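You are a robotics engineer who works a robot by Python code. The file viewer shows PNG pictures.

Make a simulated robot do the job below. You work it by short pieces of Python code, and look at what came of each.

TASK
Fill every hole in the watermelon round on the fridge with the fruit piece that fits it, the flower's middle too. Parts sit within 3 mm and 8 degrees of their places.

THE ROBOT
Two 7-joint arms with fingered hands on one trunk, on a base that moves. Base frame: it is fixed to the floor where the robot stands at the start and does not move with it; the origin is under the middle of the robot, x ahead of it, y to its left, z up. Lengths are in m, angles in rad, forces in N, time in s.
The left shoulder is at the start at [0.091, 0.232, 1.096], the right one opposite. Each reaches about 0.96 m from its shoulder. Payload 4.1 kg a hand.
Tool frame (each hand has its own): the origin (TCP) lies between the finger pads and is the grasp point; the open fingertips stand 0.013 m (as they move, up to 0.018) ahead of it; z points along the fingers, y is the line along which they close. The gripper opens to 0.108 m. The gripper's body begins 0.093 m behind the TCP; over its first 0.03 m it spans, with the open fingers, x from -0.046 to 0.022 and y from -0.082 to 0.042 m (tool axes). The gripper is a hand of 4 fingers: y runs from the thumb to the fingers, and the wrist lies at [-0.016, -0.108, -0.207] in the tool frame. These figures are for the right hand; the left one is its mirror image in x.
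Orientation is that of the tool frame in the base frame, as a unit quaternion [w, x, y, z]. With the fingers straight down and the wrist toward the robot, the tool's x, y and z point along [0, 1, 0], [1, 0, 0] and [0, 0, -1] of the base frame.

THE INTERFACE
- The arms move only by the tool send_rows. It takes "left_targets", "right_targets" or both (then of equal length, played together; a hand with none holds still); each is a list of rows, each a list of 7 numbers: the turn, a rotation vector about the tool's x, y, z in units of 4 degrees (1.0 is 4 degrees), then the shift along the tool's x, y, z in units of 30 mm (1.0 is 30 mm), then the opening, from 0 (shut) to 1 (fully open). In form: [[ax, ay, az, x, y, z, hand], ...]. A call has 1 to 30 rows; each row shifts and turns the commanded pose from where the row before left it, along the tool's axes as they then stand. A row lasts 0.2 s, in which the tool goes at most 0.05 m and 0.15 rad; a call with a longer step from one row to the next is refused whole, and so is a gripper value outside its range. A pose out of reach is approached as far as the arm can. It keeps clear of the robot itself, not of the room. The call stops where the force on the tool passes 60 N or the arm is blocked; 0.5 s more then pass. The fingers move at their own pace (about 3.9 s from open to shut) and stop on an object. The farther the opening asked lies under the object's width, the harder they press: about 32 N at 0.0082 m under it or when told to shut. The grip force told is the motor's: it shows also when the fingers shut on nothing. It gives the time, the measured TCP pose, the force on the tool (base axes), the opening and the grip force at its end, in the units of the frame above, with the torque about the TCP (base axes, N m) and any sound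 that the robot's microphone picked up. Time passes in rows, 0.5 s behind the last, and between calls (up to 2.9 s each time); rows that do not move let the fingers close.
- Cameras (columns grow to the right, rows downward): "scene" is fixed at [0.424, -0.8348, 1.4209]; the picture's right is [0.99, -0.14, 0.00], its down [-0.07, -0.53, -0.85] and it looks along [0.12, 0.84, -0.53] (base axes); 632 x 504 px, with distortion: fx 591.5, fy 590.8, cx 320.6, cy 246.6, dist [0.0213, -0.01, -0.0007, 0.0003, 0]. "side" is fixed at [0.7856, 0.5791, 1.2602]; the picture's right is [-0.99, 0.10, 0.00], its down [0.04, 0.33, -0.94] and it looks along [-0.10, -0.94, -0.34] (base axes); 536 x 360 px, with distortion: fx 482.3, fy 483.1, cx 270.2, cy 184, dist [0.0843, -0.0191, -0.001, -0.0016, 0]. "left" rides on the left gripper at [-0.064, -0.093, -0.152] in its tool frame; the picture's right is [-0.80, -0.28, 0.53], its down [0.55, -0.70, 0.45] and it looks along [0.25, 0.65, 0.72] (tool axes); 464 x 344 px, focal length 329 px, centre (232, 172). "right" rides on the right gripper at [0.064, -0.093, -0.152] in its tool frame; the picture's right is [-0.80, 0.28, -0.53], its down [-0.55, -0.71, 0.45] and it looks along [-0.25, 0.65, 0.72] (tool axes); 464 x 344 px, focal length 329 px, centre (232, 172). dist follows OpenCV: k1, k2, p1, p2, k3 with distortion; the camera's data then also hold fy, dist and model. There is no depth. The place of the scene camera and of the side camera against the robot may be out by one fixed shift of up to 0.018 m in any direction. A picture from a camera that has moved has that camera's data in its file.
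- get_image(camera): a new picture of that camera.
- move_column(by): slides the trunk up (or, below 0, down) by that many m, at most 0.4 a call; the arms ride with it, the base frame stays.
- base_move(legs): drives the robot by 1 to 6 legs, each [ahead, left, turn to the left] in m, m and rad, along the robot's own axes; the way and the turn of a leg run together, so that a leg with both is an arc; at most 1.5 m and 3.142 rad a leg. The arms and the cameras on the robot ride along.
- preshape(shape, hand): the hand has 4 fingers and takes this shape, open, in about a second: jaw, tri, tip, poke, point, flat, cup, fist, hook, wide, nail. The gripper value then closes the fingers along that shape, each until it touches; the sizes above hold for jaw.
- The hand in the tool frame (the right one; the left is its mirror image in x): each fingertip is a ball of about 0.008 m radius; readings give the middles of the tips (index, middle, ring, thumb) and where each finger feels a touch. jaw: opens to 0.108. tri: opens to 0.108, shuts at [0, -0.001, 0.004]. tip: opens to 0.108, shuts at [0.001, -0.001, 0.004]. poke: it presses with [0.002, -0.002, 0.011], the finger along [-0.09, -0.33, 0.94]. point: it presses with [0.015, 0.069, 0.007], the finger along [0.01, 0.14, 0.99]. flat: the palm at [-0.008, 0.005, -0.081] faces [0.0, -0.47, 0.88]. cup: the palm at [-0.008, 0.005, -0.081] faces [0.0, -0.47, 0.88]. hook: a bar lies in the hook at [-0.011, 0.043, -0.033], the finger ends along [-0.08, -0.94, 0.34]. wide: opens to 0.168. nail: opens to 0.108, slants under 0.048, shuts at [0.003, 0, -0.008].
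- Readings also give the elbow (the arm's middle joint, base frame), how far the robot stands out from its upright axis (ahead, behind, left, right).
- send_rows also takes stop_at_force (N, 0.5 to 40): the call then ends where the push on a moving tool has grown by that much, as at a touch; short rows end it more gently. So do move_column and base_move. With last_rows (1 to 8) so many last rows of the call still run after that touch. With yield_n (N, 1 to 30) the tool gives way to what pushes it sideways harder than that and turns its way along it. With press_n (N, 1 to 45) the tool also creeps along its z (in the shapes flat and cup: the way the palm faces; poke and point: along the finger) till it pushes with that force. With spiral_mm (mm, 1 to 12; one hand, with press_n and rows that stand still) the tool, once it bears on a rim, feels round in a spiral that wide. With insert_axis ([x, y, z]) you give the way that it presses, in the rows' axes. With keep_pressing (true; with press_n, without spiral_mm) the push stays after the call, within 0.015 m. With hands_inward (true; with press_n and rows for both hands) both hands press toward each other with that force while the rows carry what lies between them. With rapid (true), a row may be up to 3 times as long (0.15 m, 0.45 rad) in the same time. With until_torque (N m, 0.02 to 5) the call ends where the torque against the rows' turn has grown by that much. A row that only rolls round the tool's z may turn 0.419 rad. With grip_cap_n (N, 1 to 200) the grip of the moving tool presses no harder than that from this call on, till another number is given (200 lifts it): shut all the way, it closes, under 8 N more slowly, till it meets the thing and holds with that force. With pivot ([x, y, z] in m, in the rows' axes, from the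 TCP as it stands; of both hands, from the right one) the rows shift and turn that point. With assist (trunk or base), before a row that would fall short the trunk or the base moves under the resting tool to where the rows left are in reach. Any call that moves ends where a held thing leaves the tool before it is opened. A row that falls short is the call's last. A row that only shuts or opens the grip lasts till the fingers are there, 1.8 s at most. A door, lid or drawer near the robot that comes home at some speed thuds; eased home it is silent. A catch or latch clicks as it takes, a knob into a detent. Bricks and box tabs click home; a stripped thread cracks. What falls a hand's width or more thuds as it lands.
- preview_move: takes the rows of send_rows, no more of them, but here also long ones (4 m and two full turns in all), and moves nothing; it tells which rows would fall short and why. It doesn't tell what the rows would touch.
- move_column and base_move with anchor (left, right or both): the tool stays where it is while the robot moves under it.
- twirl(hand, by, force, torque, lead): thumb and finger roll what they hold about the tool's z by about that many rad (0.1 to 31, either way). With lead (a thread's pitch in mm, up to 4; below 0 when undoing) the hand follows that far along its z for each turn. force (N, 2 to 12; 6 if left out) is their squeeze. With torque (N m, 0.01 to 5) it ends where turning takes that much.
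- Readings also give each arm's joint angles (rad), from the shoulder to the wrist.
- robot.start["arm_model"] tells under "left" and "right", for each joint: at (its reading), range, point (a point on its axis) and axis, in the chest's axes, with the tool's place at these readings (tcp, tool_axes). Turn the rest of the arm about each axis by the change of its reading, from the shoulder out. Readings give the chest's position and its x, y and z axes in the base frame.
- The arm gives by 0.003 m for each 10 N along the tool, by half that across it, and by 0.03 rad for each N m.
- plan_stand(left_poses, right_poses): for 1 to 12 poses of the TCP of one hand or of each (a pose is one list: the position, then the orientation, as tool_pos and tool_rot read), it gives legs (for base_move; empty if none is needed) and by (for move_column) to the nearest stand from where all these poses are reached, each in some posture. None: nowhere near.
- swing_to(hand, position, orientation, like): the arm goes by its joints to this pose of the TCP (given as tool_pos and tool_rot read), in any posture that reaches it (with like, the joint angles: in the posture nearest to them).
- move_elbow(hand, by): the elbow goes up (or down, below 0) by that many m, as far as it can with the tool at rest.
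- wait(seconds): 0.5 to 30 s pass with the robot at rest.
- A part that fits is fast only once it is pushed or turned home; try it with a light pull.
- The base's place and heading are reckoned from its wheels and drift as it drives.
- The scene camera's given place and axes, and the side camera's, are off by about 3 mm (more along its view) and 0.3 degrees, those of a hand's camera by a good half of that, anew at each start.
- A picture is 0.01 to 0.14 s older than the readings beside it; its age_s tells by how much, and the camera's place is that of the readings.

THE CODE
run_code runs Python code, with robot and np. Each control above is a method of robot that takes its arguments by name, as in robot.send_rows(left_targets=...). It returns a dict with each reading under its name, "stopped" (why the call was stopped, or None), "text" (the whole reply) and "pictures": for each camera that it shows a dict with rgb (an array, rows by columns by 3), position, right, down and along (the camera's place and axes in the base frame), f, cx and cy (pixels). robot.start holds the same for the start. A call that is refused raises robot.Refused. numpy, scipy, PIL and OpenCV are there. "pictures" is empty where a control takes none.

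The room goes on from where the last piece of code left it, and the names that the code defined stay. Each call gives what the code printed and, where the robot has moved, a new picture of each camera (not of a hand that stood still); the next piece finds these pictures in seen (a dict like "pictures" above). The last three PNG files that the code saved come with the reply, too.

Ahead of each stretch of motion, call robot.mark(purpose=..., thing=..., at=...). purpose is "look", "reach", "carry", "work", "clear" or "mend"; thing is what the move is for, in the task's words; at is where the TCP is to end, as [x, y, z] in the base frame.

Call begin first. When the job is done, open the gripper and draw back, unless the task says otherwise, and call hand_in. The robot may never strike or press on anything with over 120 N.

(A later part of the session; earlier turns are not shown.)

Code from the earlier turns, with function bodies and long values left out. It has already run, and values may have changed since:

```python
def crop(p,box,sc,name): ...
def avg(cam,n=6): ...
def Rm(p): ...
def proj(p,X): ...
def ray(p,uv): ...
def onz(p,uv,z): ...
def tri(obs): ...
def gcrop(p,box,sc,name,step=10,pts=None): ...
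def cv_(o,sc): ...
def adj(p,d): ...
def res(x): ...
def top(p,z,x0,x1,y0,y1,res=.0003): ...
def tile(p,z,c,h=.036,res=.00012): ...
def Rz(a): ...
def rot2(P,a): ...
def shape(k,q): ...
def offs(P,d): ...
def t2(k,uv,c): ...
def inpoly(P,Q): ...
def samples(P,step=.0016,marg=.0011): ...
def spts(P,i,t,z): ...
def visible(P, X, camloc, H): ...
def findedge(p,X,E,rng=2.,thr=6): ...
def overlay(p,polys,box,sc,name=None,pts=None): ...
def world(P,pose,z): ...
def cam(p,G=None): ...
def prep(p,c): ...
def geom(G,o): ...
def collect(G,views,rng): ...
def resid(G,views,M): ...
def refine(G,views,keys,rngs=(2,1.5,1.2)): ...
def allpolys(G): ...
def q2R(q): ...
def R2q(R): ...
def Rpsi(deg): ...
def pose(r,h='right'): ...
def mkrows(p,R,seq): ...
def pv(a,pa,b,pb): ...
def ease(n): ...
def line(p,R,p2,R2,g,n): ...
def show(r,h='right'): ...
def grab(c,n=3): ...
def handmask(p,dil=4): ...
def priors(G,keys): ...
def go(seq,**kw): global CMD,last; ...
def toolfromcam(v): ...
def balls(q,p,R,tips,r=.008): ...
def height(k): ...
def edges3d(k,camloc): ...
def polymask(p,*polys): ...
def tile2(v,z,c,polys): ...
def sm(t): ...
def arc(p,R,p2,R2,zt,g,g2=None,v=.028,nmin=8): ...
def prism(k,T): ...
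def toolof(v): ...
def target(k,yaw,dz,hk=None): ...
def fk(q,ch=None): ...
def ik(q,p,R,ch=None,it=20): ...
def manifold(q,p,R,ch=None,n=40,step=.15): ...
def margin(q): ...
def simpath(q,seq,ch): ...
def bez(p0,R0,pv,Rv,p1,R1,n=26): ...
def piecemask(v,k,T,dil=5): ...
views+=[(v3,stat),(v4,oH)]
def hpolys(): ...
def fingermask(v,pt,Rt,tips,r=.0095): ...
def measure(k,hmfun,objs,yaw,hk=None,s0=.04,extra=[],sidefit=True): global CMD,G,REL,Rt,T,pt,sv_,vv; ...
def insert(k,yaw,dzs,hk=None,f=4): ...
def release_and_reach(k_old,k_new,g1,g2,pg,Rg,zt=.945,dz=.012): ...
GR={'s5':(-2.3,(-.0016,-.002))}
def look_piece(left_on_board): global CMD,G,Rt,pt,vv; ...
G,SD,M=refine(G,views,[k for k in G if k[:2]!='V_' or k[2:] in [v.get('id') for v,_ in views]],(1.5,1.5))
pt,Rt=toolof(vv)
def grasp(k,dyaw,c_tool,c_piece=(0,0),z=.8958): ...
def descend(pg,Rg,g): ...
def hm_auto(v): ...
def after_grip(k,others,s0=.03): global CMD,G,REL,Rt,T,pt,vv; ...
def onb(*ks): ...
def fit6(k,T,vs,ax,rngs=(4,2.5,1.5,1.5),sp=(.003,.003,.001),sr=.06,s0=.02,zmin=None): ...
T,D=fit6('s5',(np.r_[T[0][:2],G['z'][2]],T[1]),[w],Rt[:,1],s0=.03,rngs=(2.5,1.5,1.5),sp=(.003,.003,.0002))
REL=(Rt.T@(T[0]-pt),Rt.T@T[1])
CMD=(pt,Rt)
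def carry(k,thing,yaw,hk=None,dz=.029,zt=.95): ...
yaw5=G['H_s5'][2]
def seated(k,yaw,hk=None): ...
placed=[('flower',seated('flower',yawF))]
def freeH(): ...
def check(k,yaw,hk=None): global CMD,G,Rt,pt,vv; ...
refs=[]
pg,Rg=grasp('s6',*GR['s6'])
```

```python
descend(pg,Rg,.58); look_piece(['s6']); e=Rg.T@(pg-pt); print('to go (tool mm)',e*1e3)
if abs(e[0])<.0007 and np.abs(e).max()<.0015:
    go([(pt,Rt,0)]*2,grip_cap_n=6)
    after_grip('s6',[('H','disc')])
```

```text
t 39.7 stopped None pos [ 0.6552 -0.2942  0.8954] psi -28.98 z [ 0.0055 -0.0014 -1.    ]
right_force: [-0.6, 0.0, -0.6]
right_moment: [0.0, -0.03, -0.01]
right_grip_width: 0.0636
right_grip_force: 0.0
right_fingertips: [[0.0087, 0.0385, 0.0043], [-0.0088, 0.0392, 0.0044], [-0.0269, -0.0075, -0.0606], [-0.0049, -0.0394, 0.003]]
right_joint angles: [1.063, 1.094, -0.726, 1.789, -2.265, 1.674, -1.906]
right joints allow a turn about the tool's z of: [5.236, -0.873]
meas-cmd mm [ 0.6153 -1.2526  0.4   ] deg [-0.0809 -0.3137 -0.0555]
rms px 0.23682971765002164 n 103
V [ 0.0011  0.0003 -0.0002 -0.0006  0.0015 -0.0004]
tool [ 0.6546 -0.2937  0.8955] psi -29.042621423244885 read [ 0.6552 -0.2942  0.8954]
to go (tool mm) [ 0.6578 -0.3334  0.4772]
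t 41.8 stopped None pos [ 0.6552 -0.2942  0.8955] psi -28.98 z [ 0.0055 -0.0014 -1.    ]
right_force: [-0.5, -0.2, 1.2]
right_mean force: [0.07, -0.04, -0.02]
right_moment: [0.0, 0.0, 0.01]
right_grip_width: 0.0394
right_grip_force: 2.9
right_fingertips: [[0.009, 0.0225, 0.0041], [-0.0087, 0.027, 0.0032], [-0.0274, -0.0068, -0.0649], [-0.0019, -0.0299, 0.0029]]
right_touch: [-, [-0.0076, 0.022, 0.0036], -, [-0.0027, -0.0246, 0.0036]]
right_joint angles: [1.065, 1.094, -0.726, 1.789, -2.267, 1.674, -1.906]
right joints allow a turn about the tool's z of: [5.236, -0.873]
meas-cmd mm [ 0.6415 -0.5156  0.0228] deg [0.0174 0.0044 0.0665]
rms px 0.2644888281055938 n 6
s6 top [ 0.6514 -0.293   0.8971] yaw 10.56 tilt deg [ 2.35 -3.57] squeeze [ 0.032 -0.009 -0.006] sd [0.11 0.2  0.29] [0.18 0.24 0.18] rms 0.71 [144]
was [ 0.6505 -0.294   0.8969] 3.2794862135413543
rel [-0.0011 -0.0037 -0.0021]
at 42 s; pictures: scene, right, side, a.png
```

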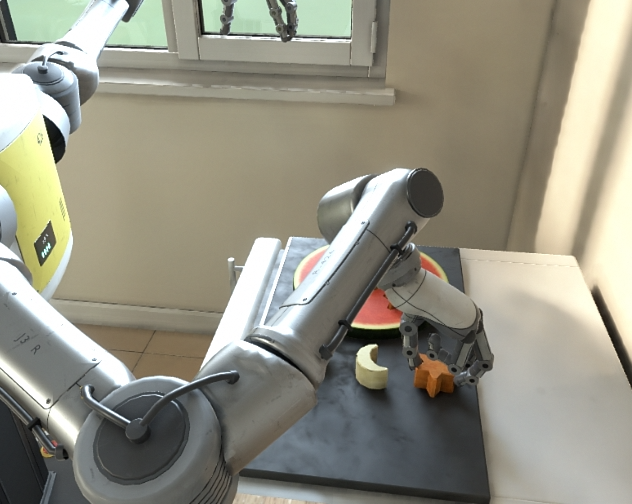

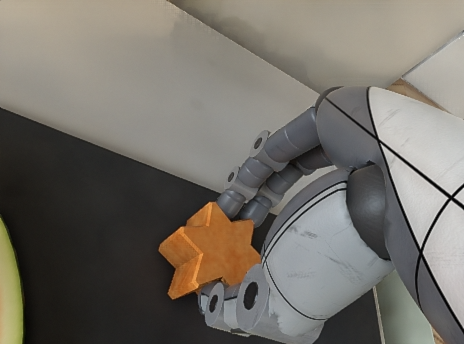

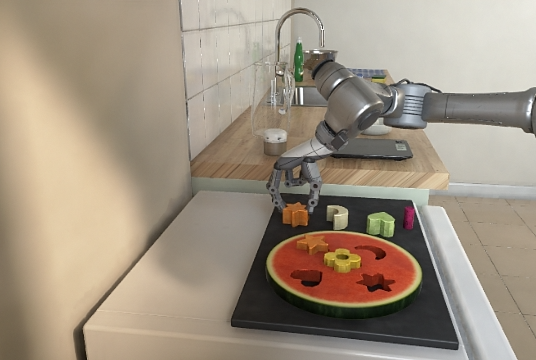

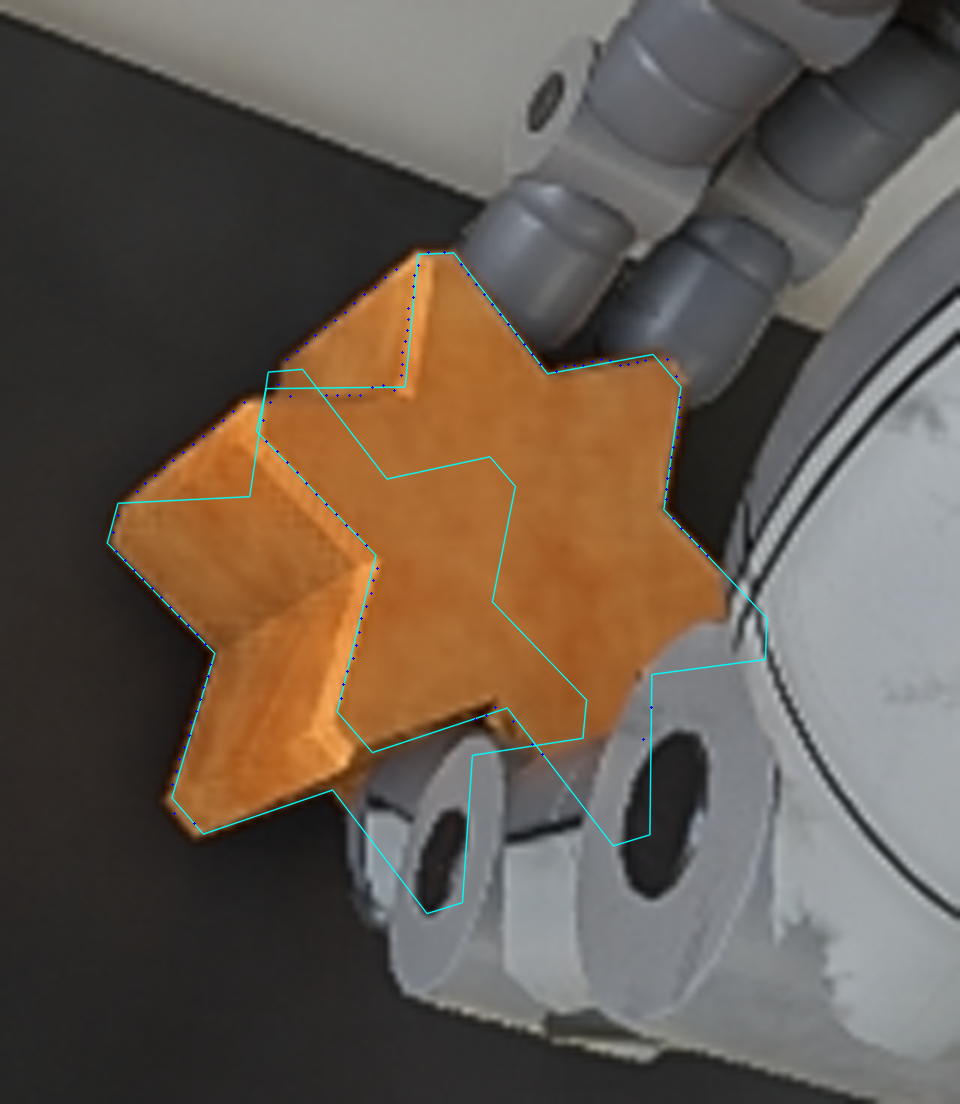

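```python
last=robot.wait(seconds=.5); show(last)
vold=vv; vv=grab('right'); G['V_'+vv['id']]=G['V_'+views[-1][0]['id']].copy(); print(vv['position'],views[-1][0]['position'])
pt,Rt=toolof(vv); w=dict(vv); w['mask']=hm_auto(vv); sc_,sd_=grab('scene',1),grab('side',2)
for v in (sc_,sd_): v['mask']=fingermask(v,pt,Rt,last['right_fingertips'])
T1,D=fit6('s6',T,[w],Rt[:,1],s0=.03,rngs=(4,2.5,1.5,1.5),sp=(.003,.003,.001))
T,D=fit6('s6',T,[w,sc_,sd_],Rt[:,1],s0=.03,rngs=(4,2.5,1.5,1.5),sp=(.003,.003,.001))
overlay(cam(vv),prism('s6',T),(140,160,300,344),6,'a.png',D[0][1]);overlay(cam(sc_),prism('s6',T),(385,310,505,410),9,'b.png');overlay(cam(sd_),prism('s6',T),(255,165,345,240),11,'c.png');
```

```text
t 42.3 stopped None pos [ 0.6551 -0.2942  0.8955] psi -28.98 z [ 0.0055 -0.0014 -1.    ]
right_force: [0.6, -0.7, -0.6]
right_mean force: [-0.06, -0.03, -0.28]
right_moment: [-0.02, 0.0, 0.01]
right_grip_width: 0.0383
right_grip_force: 2.7
right_fingertips: [[0.009, 0.0225, 0.0041], [-0.0087, 0.027, 0.0032], [-0.027, -0.0065, -0.0662], [-0.003, -0.0301, 0.0025]]
right_touch: [-, [-0.0073, 0.0219, 0.0036], -, [-0.0028, -0.0248, 0.0029]]
right_joint angles: [1.065, 1.094, -0.726, 1.789, -2.265, 1.674, -1.906]
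[ 0.6046 -0.1914  1.0468] [ 0.6046 -0.1914  1.0467]
s6 top [ 0.6503 -0.2924  0.8979] yaw 10.61 tilt deg [ 1.67 -3.28] squeeze [ 0.038 -0.006 -0.007] sd [0.23 0.48 0.73] [0.22 0.27 0.18] rms 0.68 [143]
s6 top [ 0.6501 -0.2919  0.8971] yaw 10.10 tilt deg [0.07 0.14] squeeze [ 0.008 -0.004 -0.005] sd [0.06 0.06 0.08] [0.13 0.16 0.1 ] rms 0.61 [146, 134, 142]
at 42 s; pictures: scene, side, a.png, b.png, c.png
```

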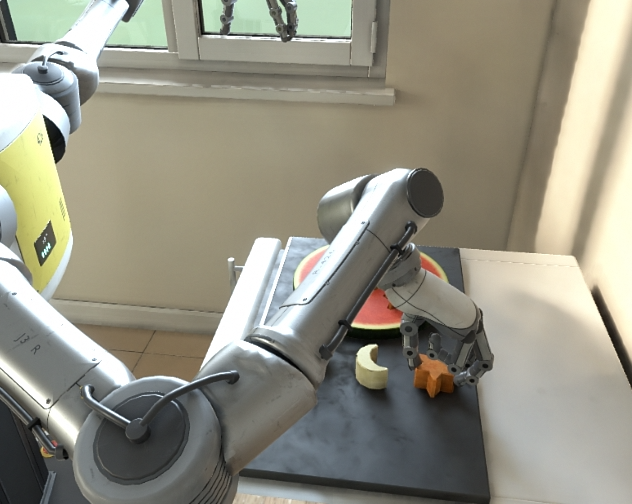

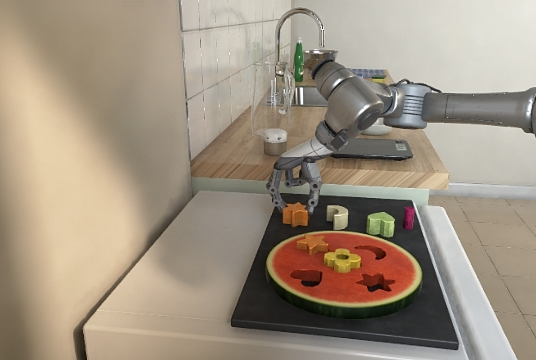

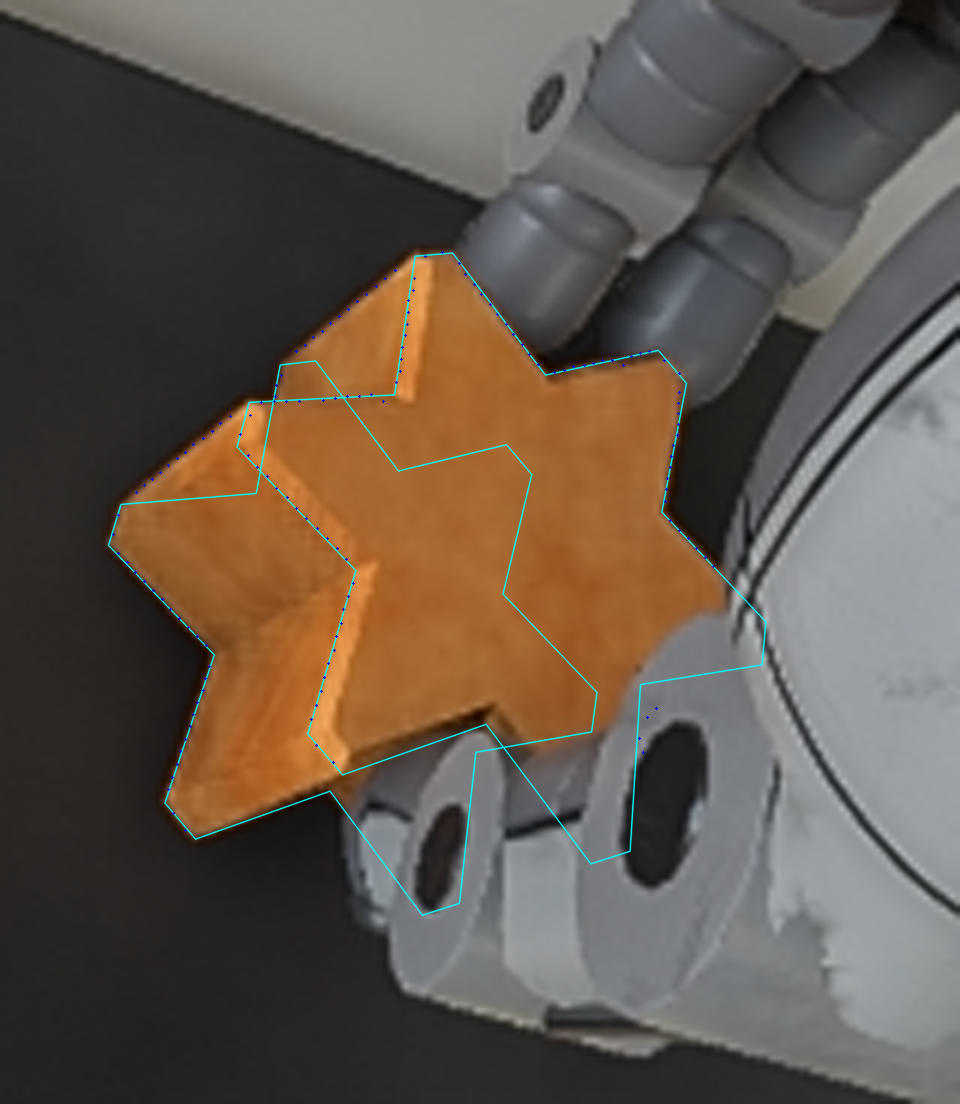

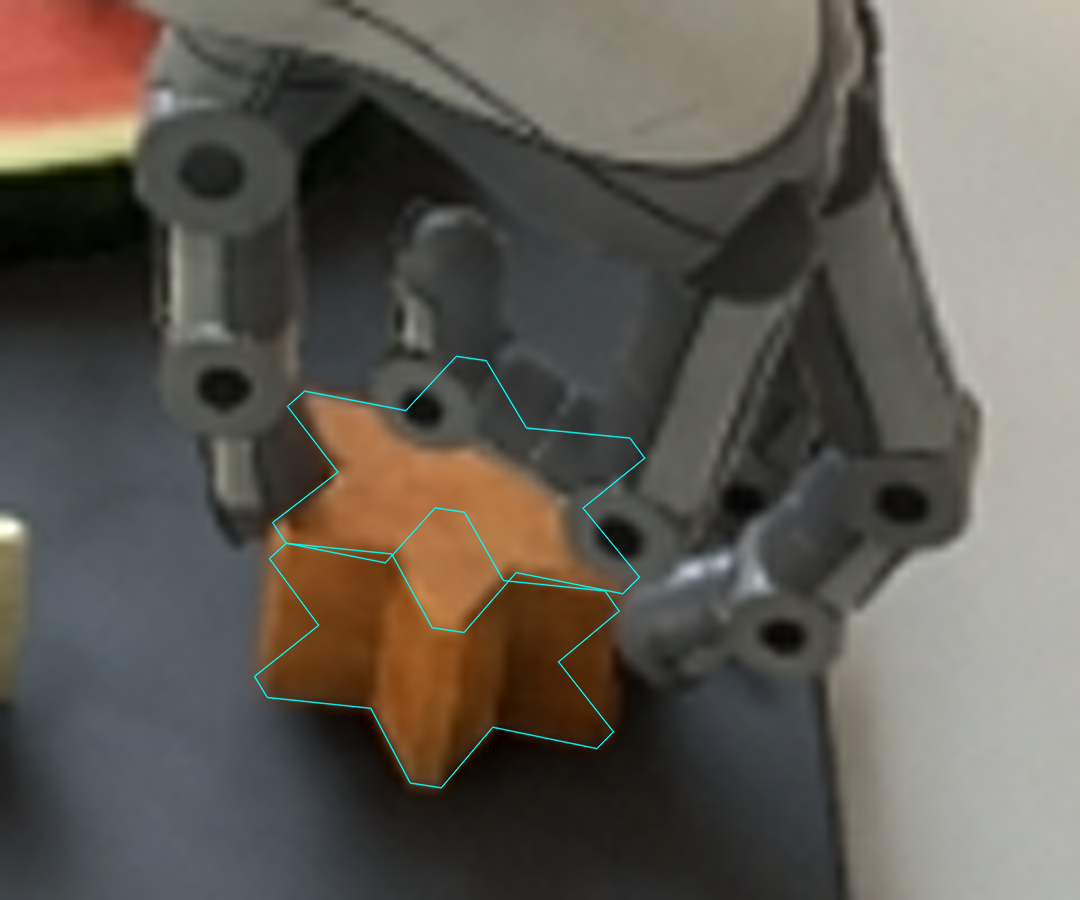

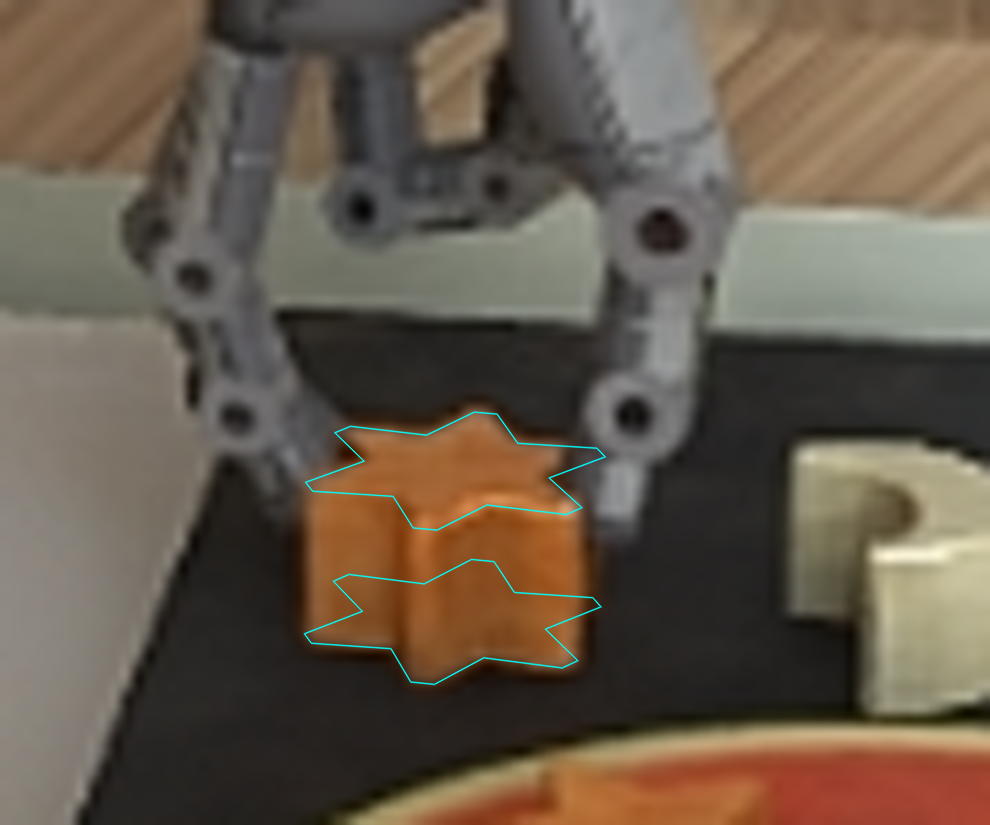

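```python
CMD=(pt,Rt)
go([(pt,Rt,0)]*3,grip_cap_n=8)
def refit_held(k,s0=.02):
    global vv,pt,Rt,T,REL,CMD,sc_,sd_
    vv=grab('right'); G['V_'+vv['id']]=G['V_'+views[-1][0]['id']].copy()
    pt,Rt=toolof(vv); w=dict(vv); w['mask']=hm_auto(vv); sc_,sd_=grab('scene',1),grab('side',2)
    for v in (sc_,sd_): v['mask']=fingermask(v,pt,Rt,last['right_fingertips'])
    T,D=fit6(k,T,[w,sc_,sd_],Rt[:,1],s0=s0,rngs=(6,4,2.5,1.5,1.5),sp=(.003,.003,.001),sr=np.array([.02,.02,.1]))
    REL=(Rt.T@(T[0]-pt),Rt.T@T[1]); CMD=(pt,Rt); print('rel',REL[0])
    overlay(cam(vv),prism(k,T),(140,160,300,344),6,'a.png',D[0][1]); u,v=proj(cam(sc_),T[0])[0].astype(int); overlay(cam(sc_),prism(k,T),(u-55,v-50,u+55,v+45),9,'b.png')
refit_held('s6')
```

```text
t 42.9 stopped None pos [ 0.6552 -0.2942  0.8955] psi -28.98 z [ 0.0055 -0.0014 -1.    ]
right_force: [0.0, -0.1, -0.4]
right_mean force: [0.08, -0.16, 0.01]
right_moment: [0.0, -0.01, 0.0]
right_grip_width: 0.039
right_grip_force: 3.6
right_fingertips: [[0.009, 0.0225, 0.0041], [-0.0087, 0.027, 0.0032], [-0.0263, -0.006, -0.0675], [-0.0016, -0.0297, 0.0024]]
right_touch: [-, [-0.0072, 0.0222, 0.0046], -, [-0.0031, -0.0237, 0.0033]]
right_joint angles: [1.065, 1.094, -0.726, 1.789, -2.265, 1.674, -1.906]
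right joints allow a turn about the tool's z of: [5.236, -0.873]
meas-cmd mm [ 0.6315 -0.5295 -0.071 ] deg [0.0125 0.0073 0.0652]
s6 top [ 0.6503 -0.292   0.8972] yaw 10.00 tilt deg [0.33 0.02] squeeze [ 0.007 -0.004 -0.006] sd [0.06 0.06 0.07] [0.13 0.16 0.11] rms 0.58 [143, 133, 143]
rel [-0.0006 -0.0045 -0.0016]
at 43 s; pictures: scene, side, a.png, b.png
```

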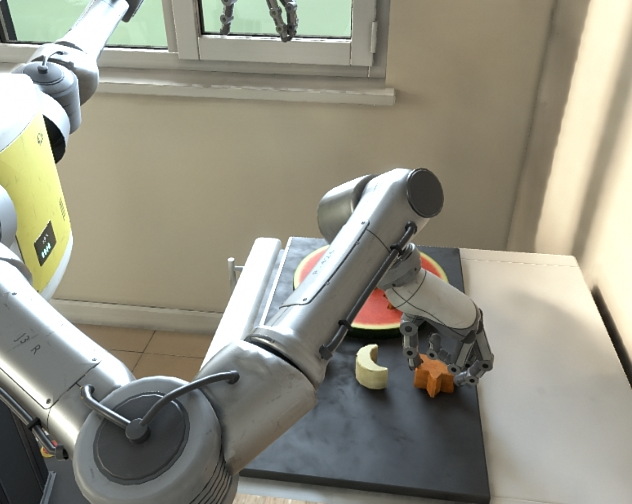

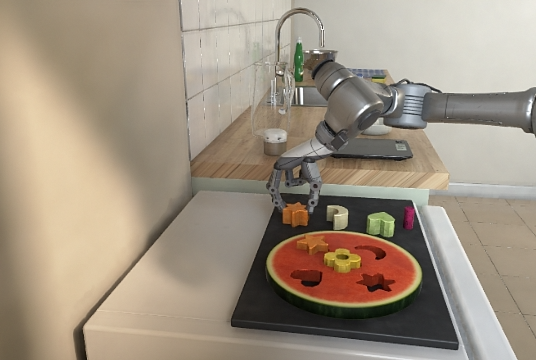

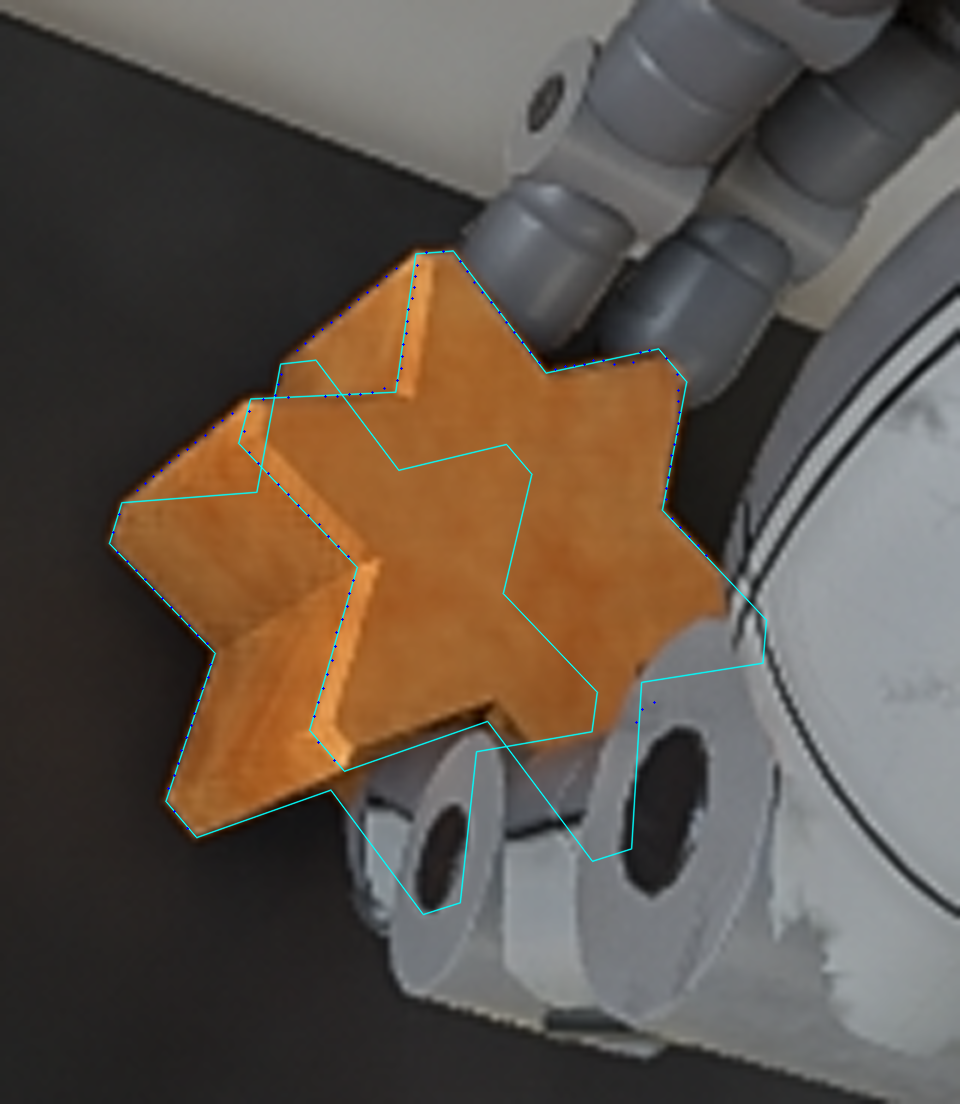

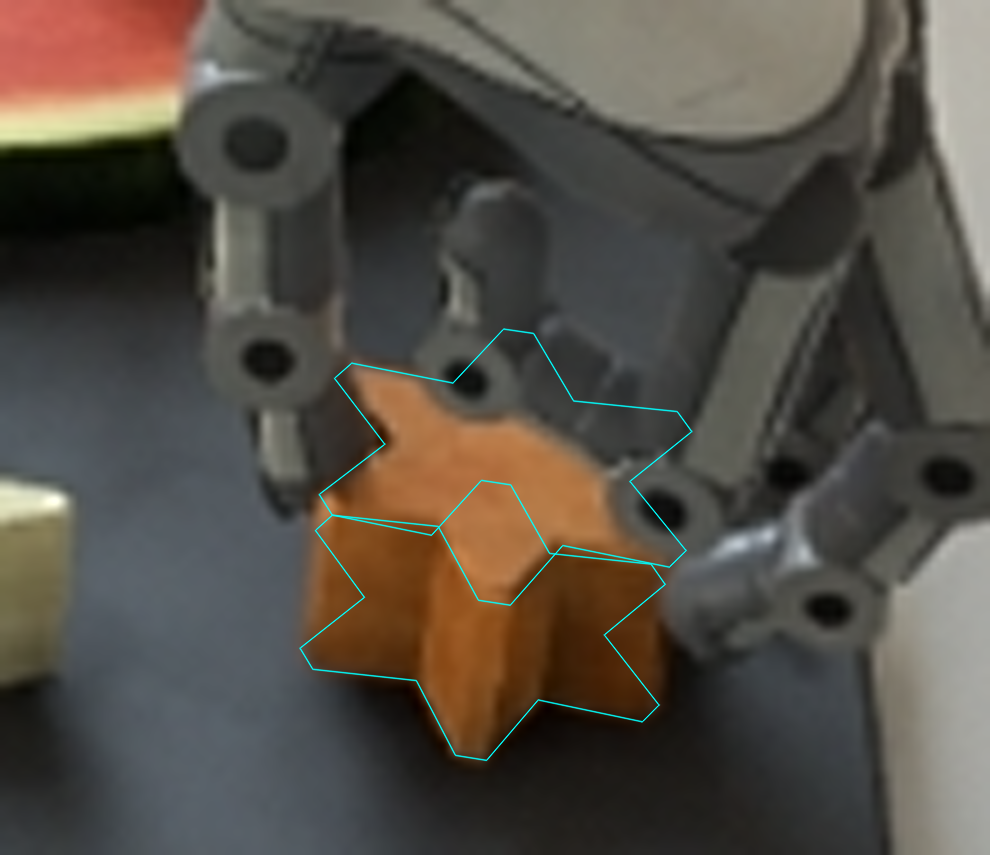

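```python
go([(pt,Rt,0)]*2,grip_cap_n=12)
refit_held('s6')
```

```text
t 43.8 stopped None pos [ 0.6552 -0.2942  0.8955] psi -28.98 z [ 0.0055 -0.0014 -1.    ]
right_force: [0.3, -0.2, -0.2]
right_mean force: [-0.13, 0.07, 0.03]
right_moment: [0.01, 0.0, -0.03]
right_grip_width: 0.0367
right_grip_force: 8.7
right_fingertips: [[0.0099, 0.0206, 0.0047], [-0.0103, 0.0275, 0.0047], [-0.0276, -0.0051, -0.0698], [-0.002, -0.0281, 0.0034]]
right_touch: [[0.0123, 0.0146, 0.0038], [-0.0078, 0.0203, 0.0045], -, [-0.0018, -0.0225, 0.0033]]
right_joint angles: [1.065, 1.094, -0.726, 1.789, -2.265, 1.674, -1.906]
right joints allow a turn about the tool's z of: [5.236, -0.873]
meas-cmd mm [ 0.6083 -0.512  -0.0905] deg [0.0194 0.0156 0.0644]
s6 top [ 0.6512 -0.2916  0.8971] yaw 11.48 tilt deg [ 0.42 -0.02] squeeze [ 0.015 -0.002 -0.006] sd [0.06 0.06 0.07] [0.13 0.16 0.11] rms 0.59 [145, 134, 138]
rel [ 0.0002 -0.0039 -0.0016]
at 44 s; pictures: scene, side, a.png, b.png
```

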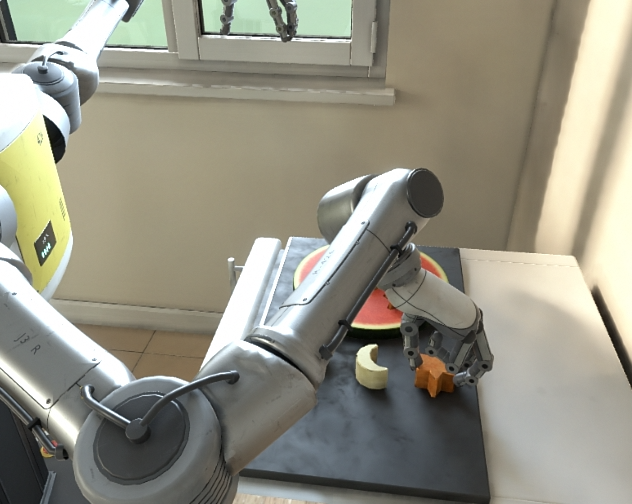

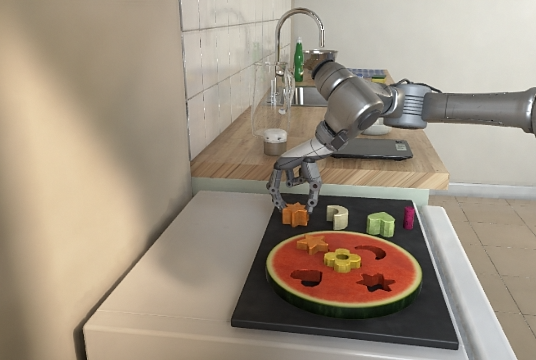

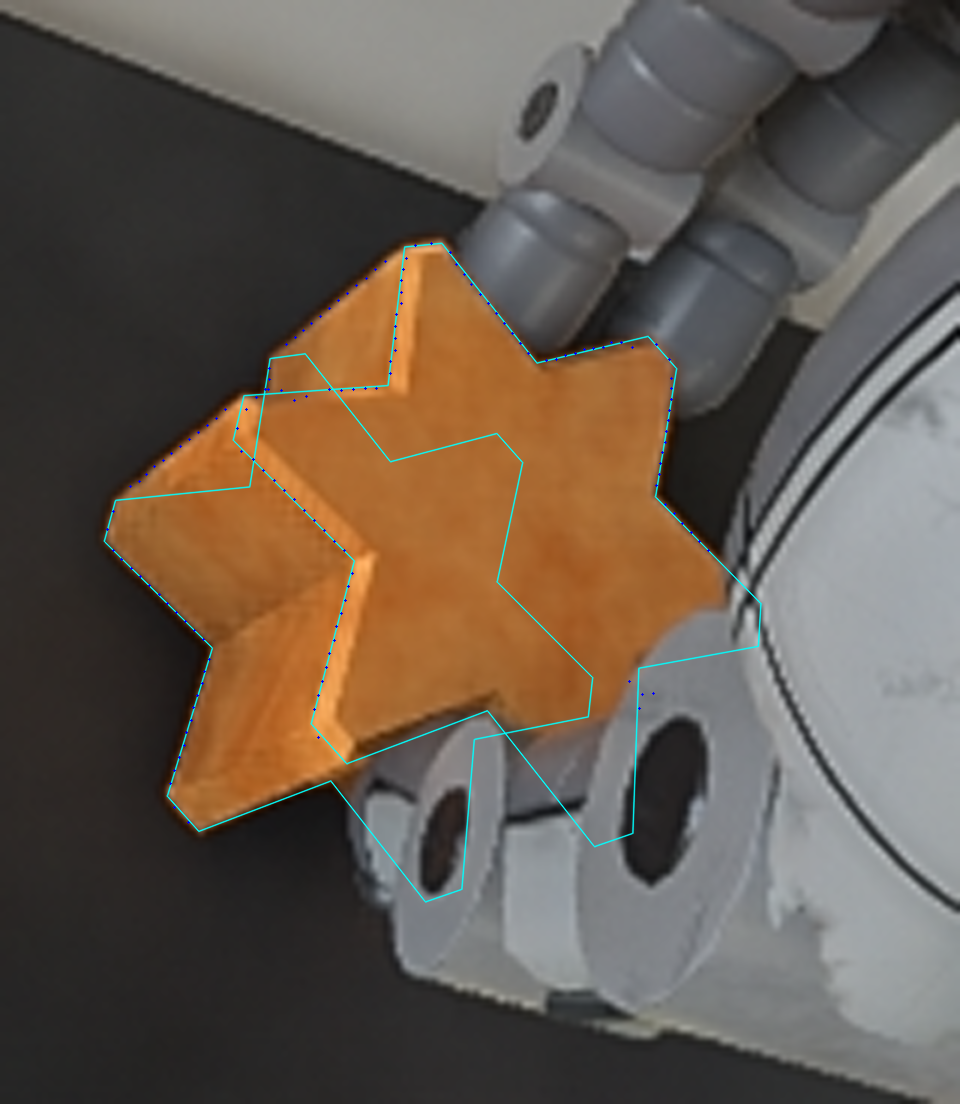

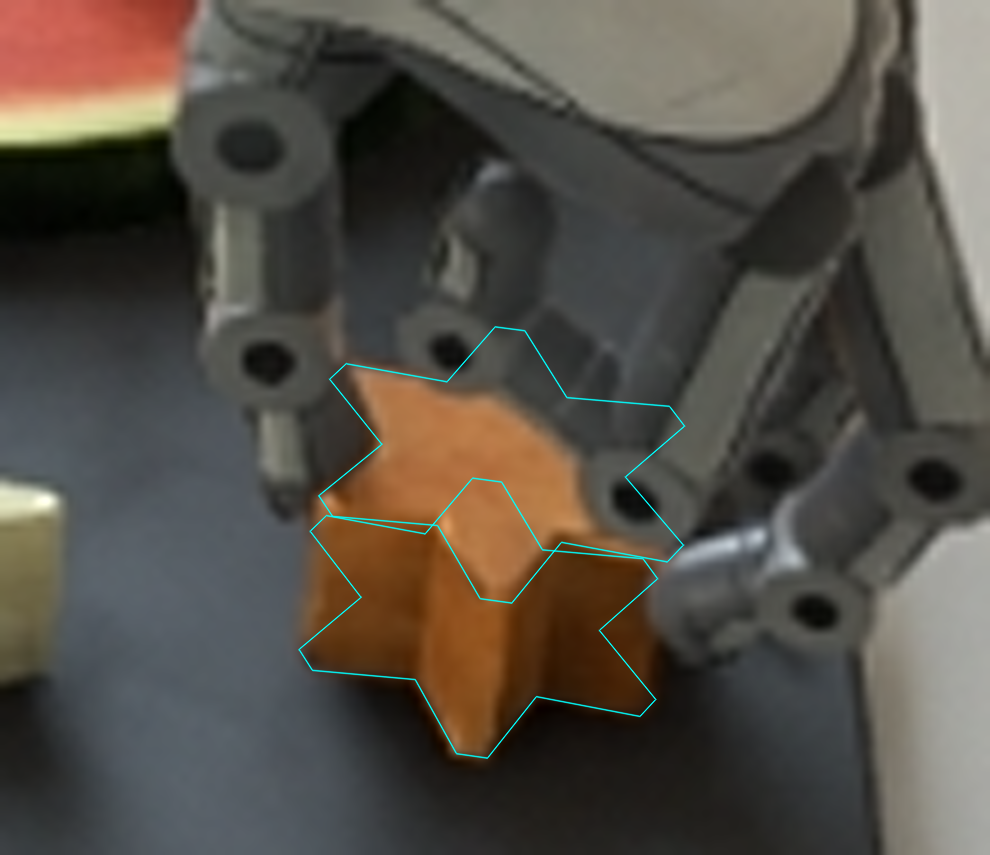

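```python
yaw6=G['H_s6'][2]+np.pi/3
carry('s6','six-pointed star piece',yaw6,dz=.031)
measure('s6',hm_auto,freeH(),yaw6,s0=.02,extra=placed)
```

```text
t 48.8 stopped None pos [ 0.5781 -0.0208  0.926 ] psi 16.26 z [ 0.0064  0.0152 -0.9999]
right_force: [-0.8, -0.3, -2.0]
right_moment: [0.0, 0.0, 0.03]
right_grip_width: 0.0357
right_grip_force: 8.7
right_fingertips: [[0.0082, 0.0194, 0.0036], [-0.0091, 0.0258, 0.0049], [-0.028, -0.005, -0.0711], [-0.0018, -0.0298, 0.0028]]
right_touch: [[0.0115, 0.0138, 0.004], [-0.0082, 0.0215, 0.0044], -, [-0.0016, -0.0228, 0.0026]]
right_joint angles: [1.264, 0.717, -0.808, 1.916, -2.164, 1.609, -2.157]
right joints allow a turn about the tool's z of: [5.76, -0.698]
meas-cmd mm [ 0.5422 -0.322  -0.3467] deg [ 0.4276  0.2457 -0.1579]
rms px 0.27796721277743497 n 40
V [ 0.0001  0.0008  0.0002 -0.0017  0.0009  0.0004]
tool [ 0.577  -0.0218  0.9256] pred [ 0.5731 -0.0227  0.9273]
s6 top [ 0.5721 -0.0221  0.9281] yaw 57.45 tilt deg [1.01 0.25] squeeze [ 0.023  0.009 -0.006] sd [0.07 0.06 0.08] [0.14 0.17 0.12] rms 0.54 [153, 153]
bottom - hole mm [-2.0995 -0.8594 31.181 ] yaw err 0.5013453962354878
at 49 s; pictures: scene, right, side, a.png, b.png
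```

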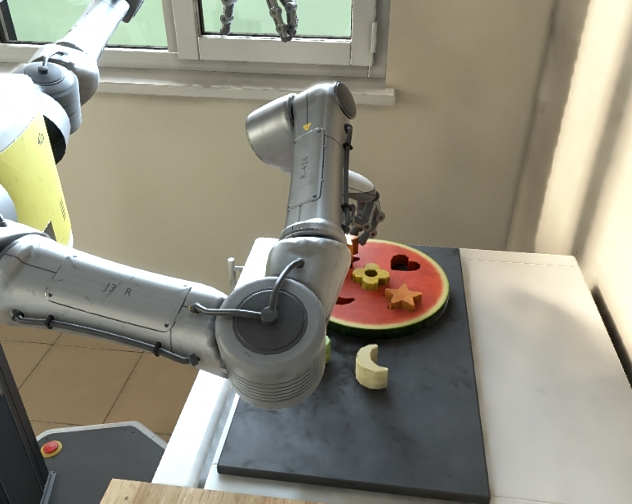

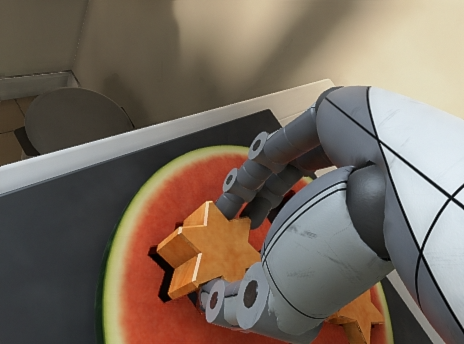

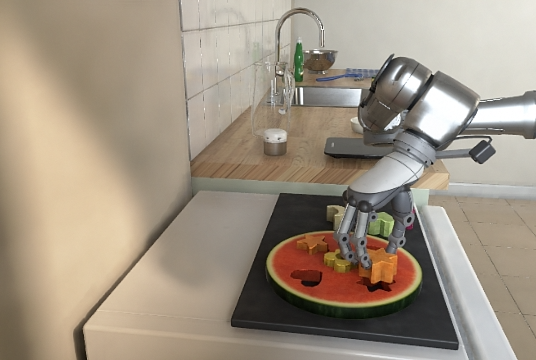

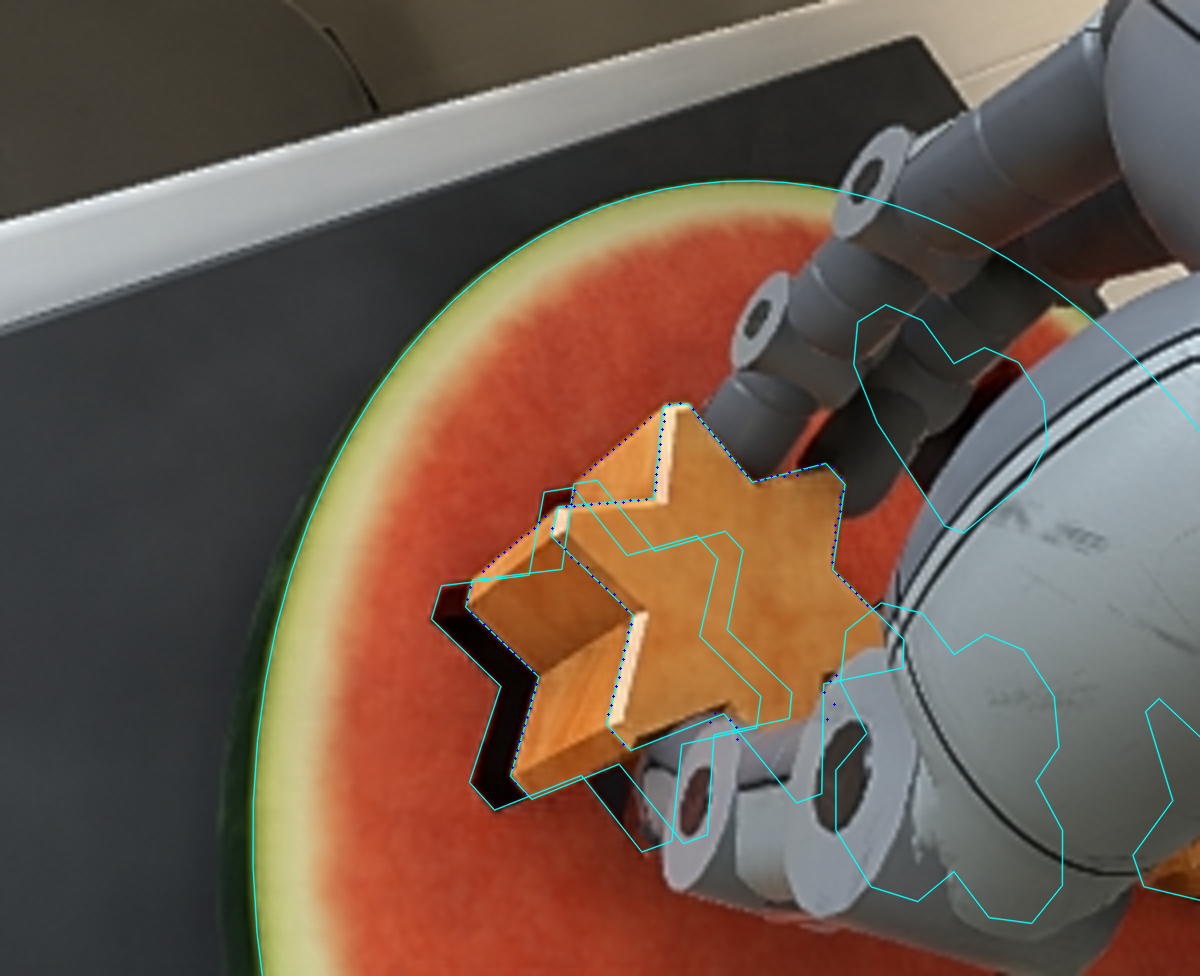

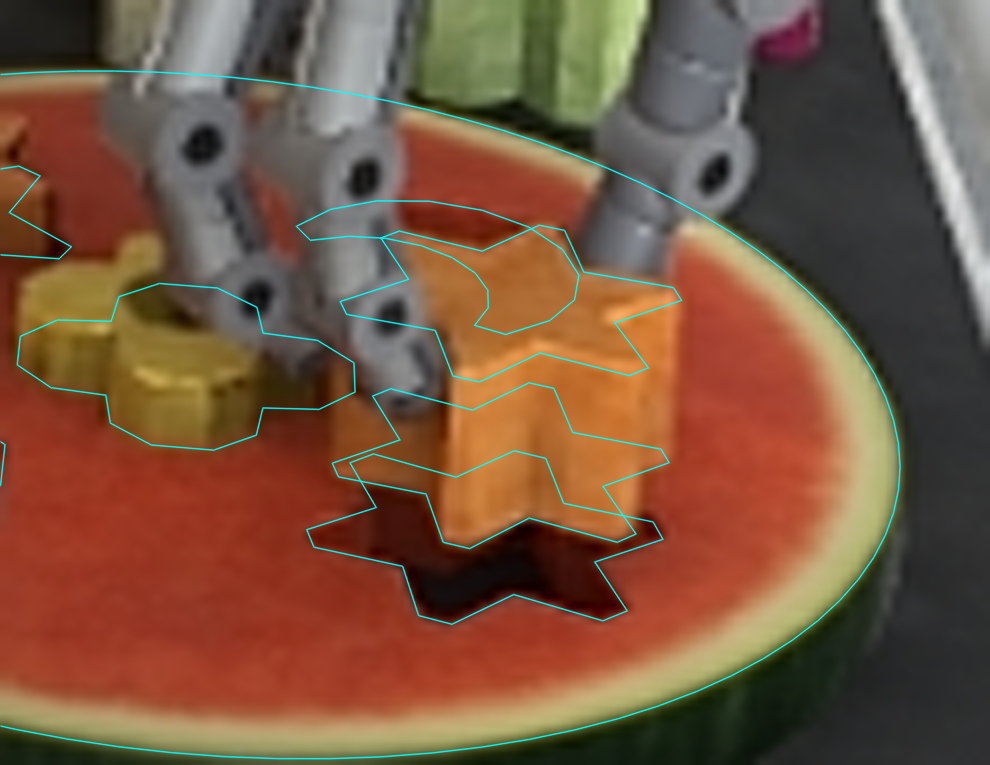

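```python
def err(k,hk=None): return (T[0]-T[1][:,2]*height(k))[:2]-G['H_'+(hk or k)][:2]
go([target('s6',yaw6,d)+(0,) for d in (.026,.022)])
measure('s6',hm_auto,freeH(),yaw6,s0=.02,extra=placed)
if np.linalg.norm(err('s6'))<.0015:
    insert('s6',yaw6,[.0208,.0185,.015,.011,.007,.0045,.0025]); check('s6',yaw6)
```

```text
t 49.9 stopped None pos [ 0.5799 -0.0199  0.9188] psi 15.84 z [ 0.0289  0.0183 -0.9994]
right_force: [0.4, 0.2, -0.4]
right_moment: [-0.02, -0.01, 0.0]
right_grip_width: 0.0348
right_grip_force: 8.6
right_fingertips: [[0.0082, 0.0194, 0.0036], [-0.0093, 0.0263, 0.0041], [-0.028, -0.005, -0.0711], [-0.0018, -0.0298, 0.0028]]
right_touch: [[0.0125, 0.0143, 0.0045], [-0.0084, 0.0211, 0.0038], -, [-0.0022, -0.0226, 0.0028]]
right_joint angles: [1.251, 0.714, -0.81, 1.932, -2.199, 1.606, -2.142]
right joints allow a turn about the tool's z of: [5.76, -0.698]
meas-cmd mm [1.3169 1.2095 2.2522] deg [-0.0062 -0.4108  0.1772]
rms px 0.2450373404239187 n 29
V [ 0.      0.0003 -0.0002 -0.0004  0.0003  0.0001]
tool [ 0.5783 -0.0208  0.9182] pred [ 0.5734 -0.0211  0.9205]
s6 top [ 0.5738 -0.0213  0.9195] yaw 57.16 tilt deg [-0.72 -0.29] squeeze [ 0.018  0.007 -0.005] sd [0.07 0.06 0.08] [0.14 0.17 0.12] rms 0.52 [150, 148]
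bottom - hole mm [ 0.4357  0.2166 22.5454] yaw err 0.21339542147094437
t 51.8 stopped None pos [ 0.5803 -0.0198  0.8972] psi 15.78 z [ 0.016   0.0079 -0.9998]
right_force: [-0.1, 0.4, 0.2]
right_moment: [-0.04, 0.03, -0.04]
right_grip_width: 0.0347
right_grip_force: 8.2
right_fingertips: [[0.0082, 0.0194, 0.0036], [-0.0093, 0.0263, 0.0041], [-0.028, -0.005, -0.0711], [-0.0018, -0.0298, 0.0028]]
right_touch: [[0.0123, 0.0142, 0.003], [-0.0063, 0.0217, 0.0046], -, [-0.0022, -0.0237, 0.0041]]
right_joint angles: [1.229, 0.71, -0.838, 1.93, -2.22, 1.587, -2.138]
right joints allow a turn about the tool's z of: [5.411, -0.698]
meas-cmd mm [ 2.0954  1.1202 -0.8578] deg [-0.2196 -0.1289  0.1812]
rms px 0.30979386676026816 n 24
tool [ 0.5777 -0.0212  0.8977] pred [ 0.5732 -0.0217  0.899 ]
s6 top [ 0.5729 -0.0217  0.899 ] yaw 57.55 tilt deg [-0.13 -0.15] squeeze [0.011 0.002 0.004] sd [0.21 0.09 0.29] [0.52 0.97 0.23] rms 0.39 [104]
top - place mm [-0.8051 -0.3351  2.088 ]
at 52 s; pictures: scene, right, side, b.png, a.png
```

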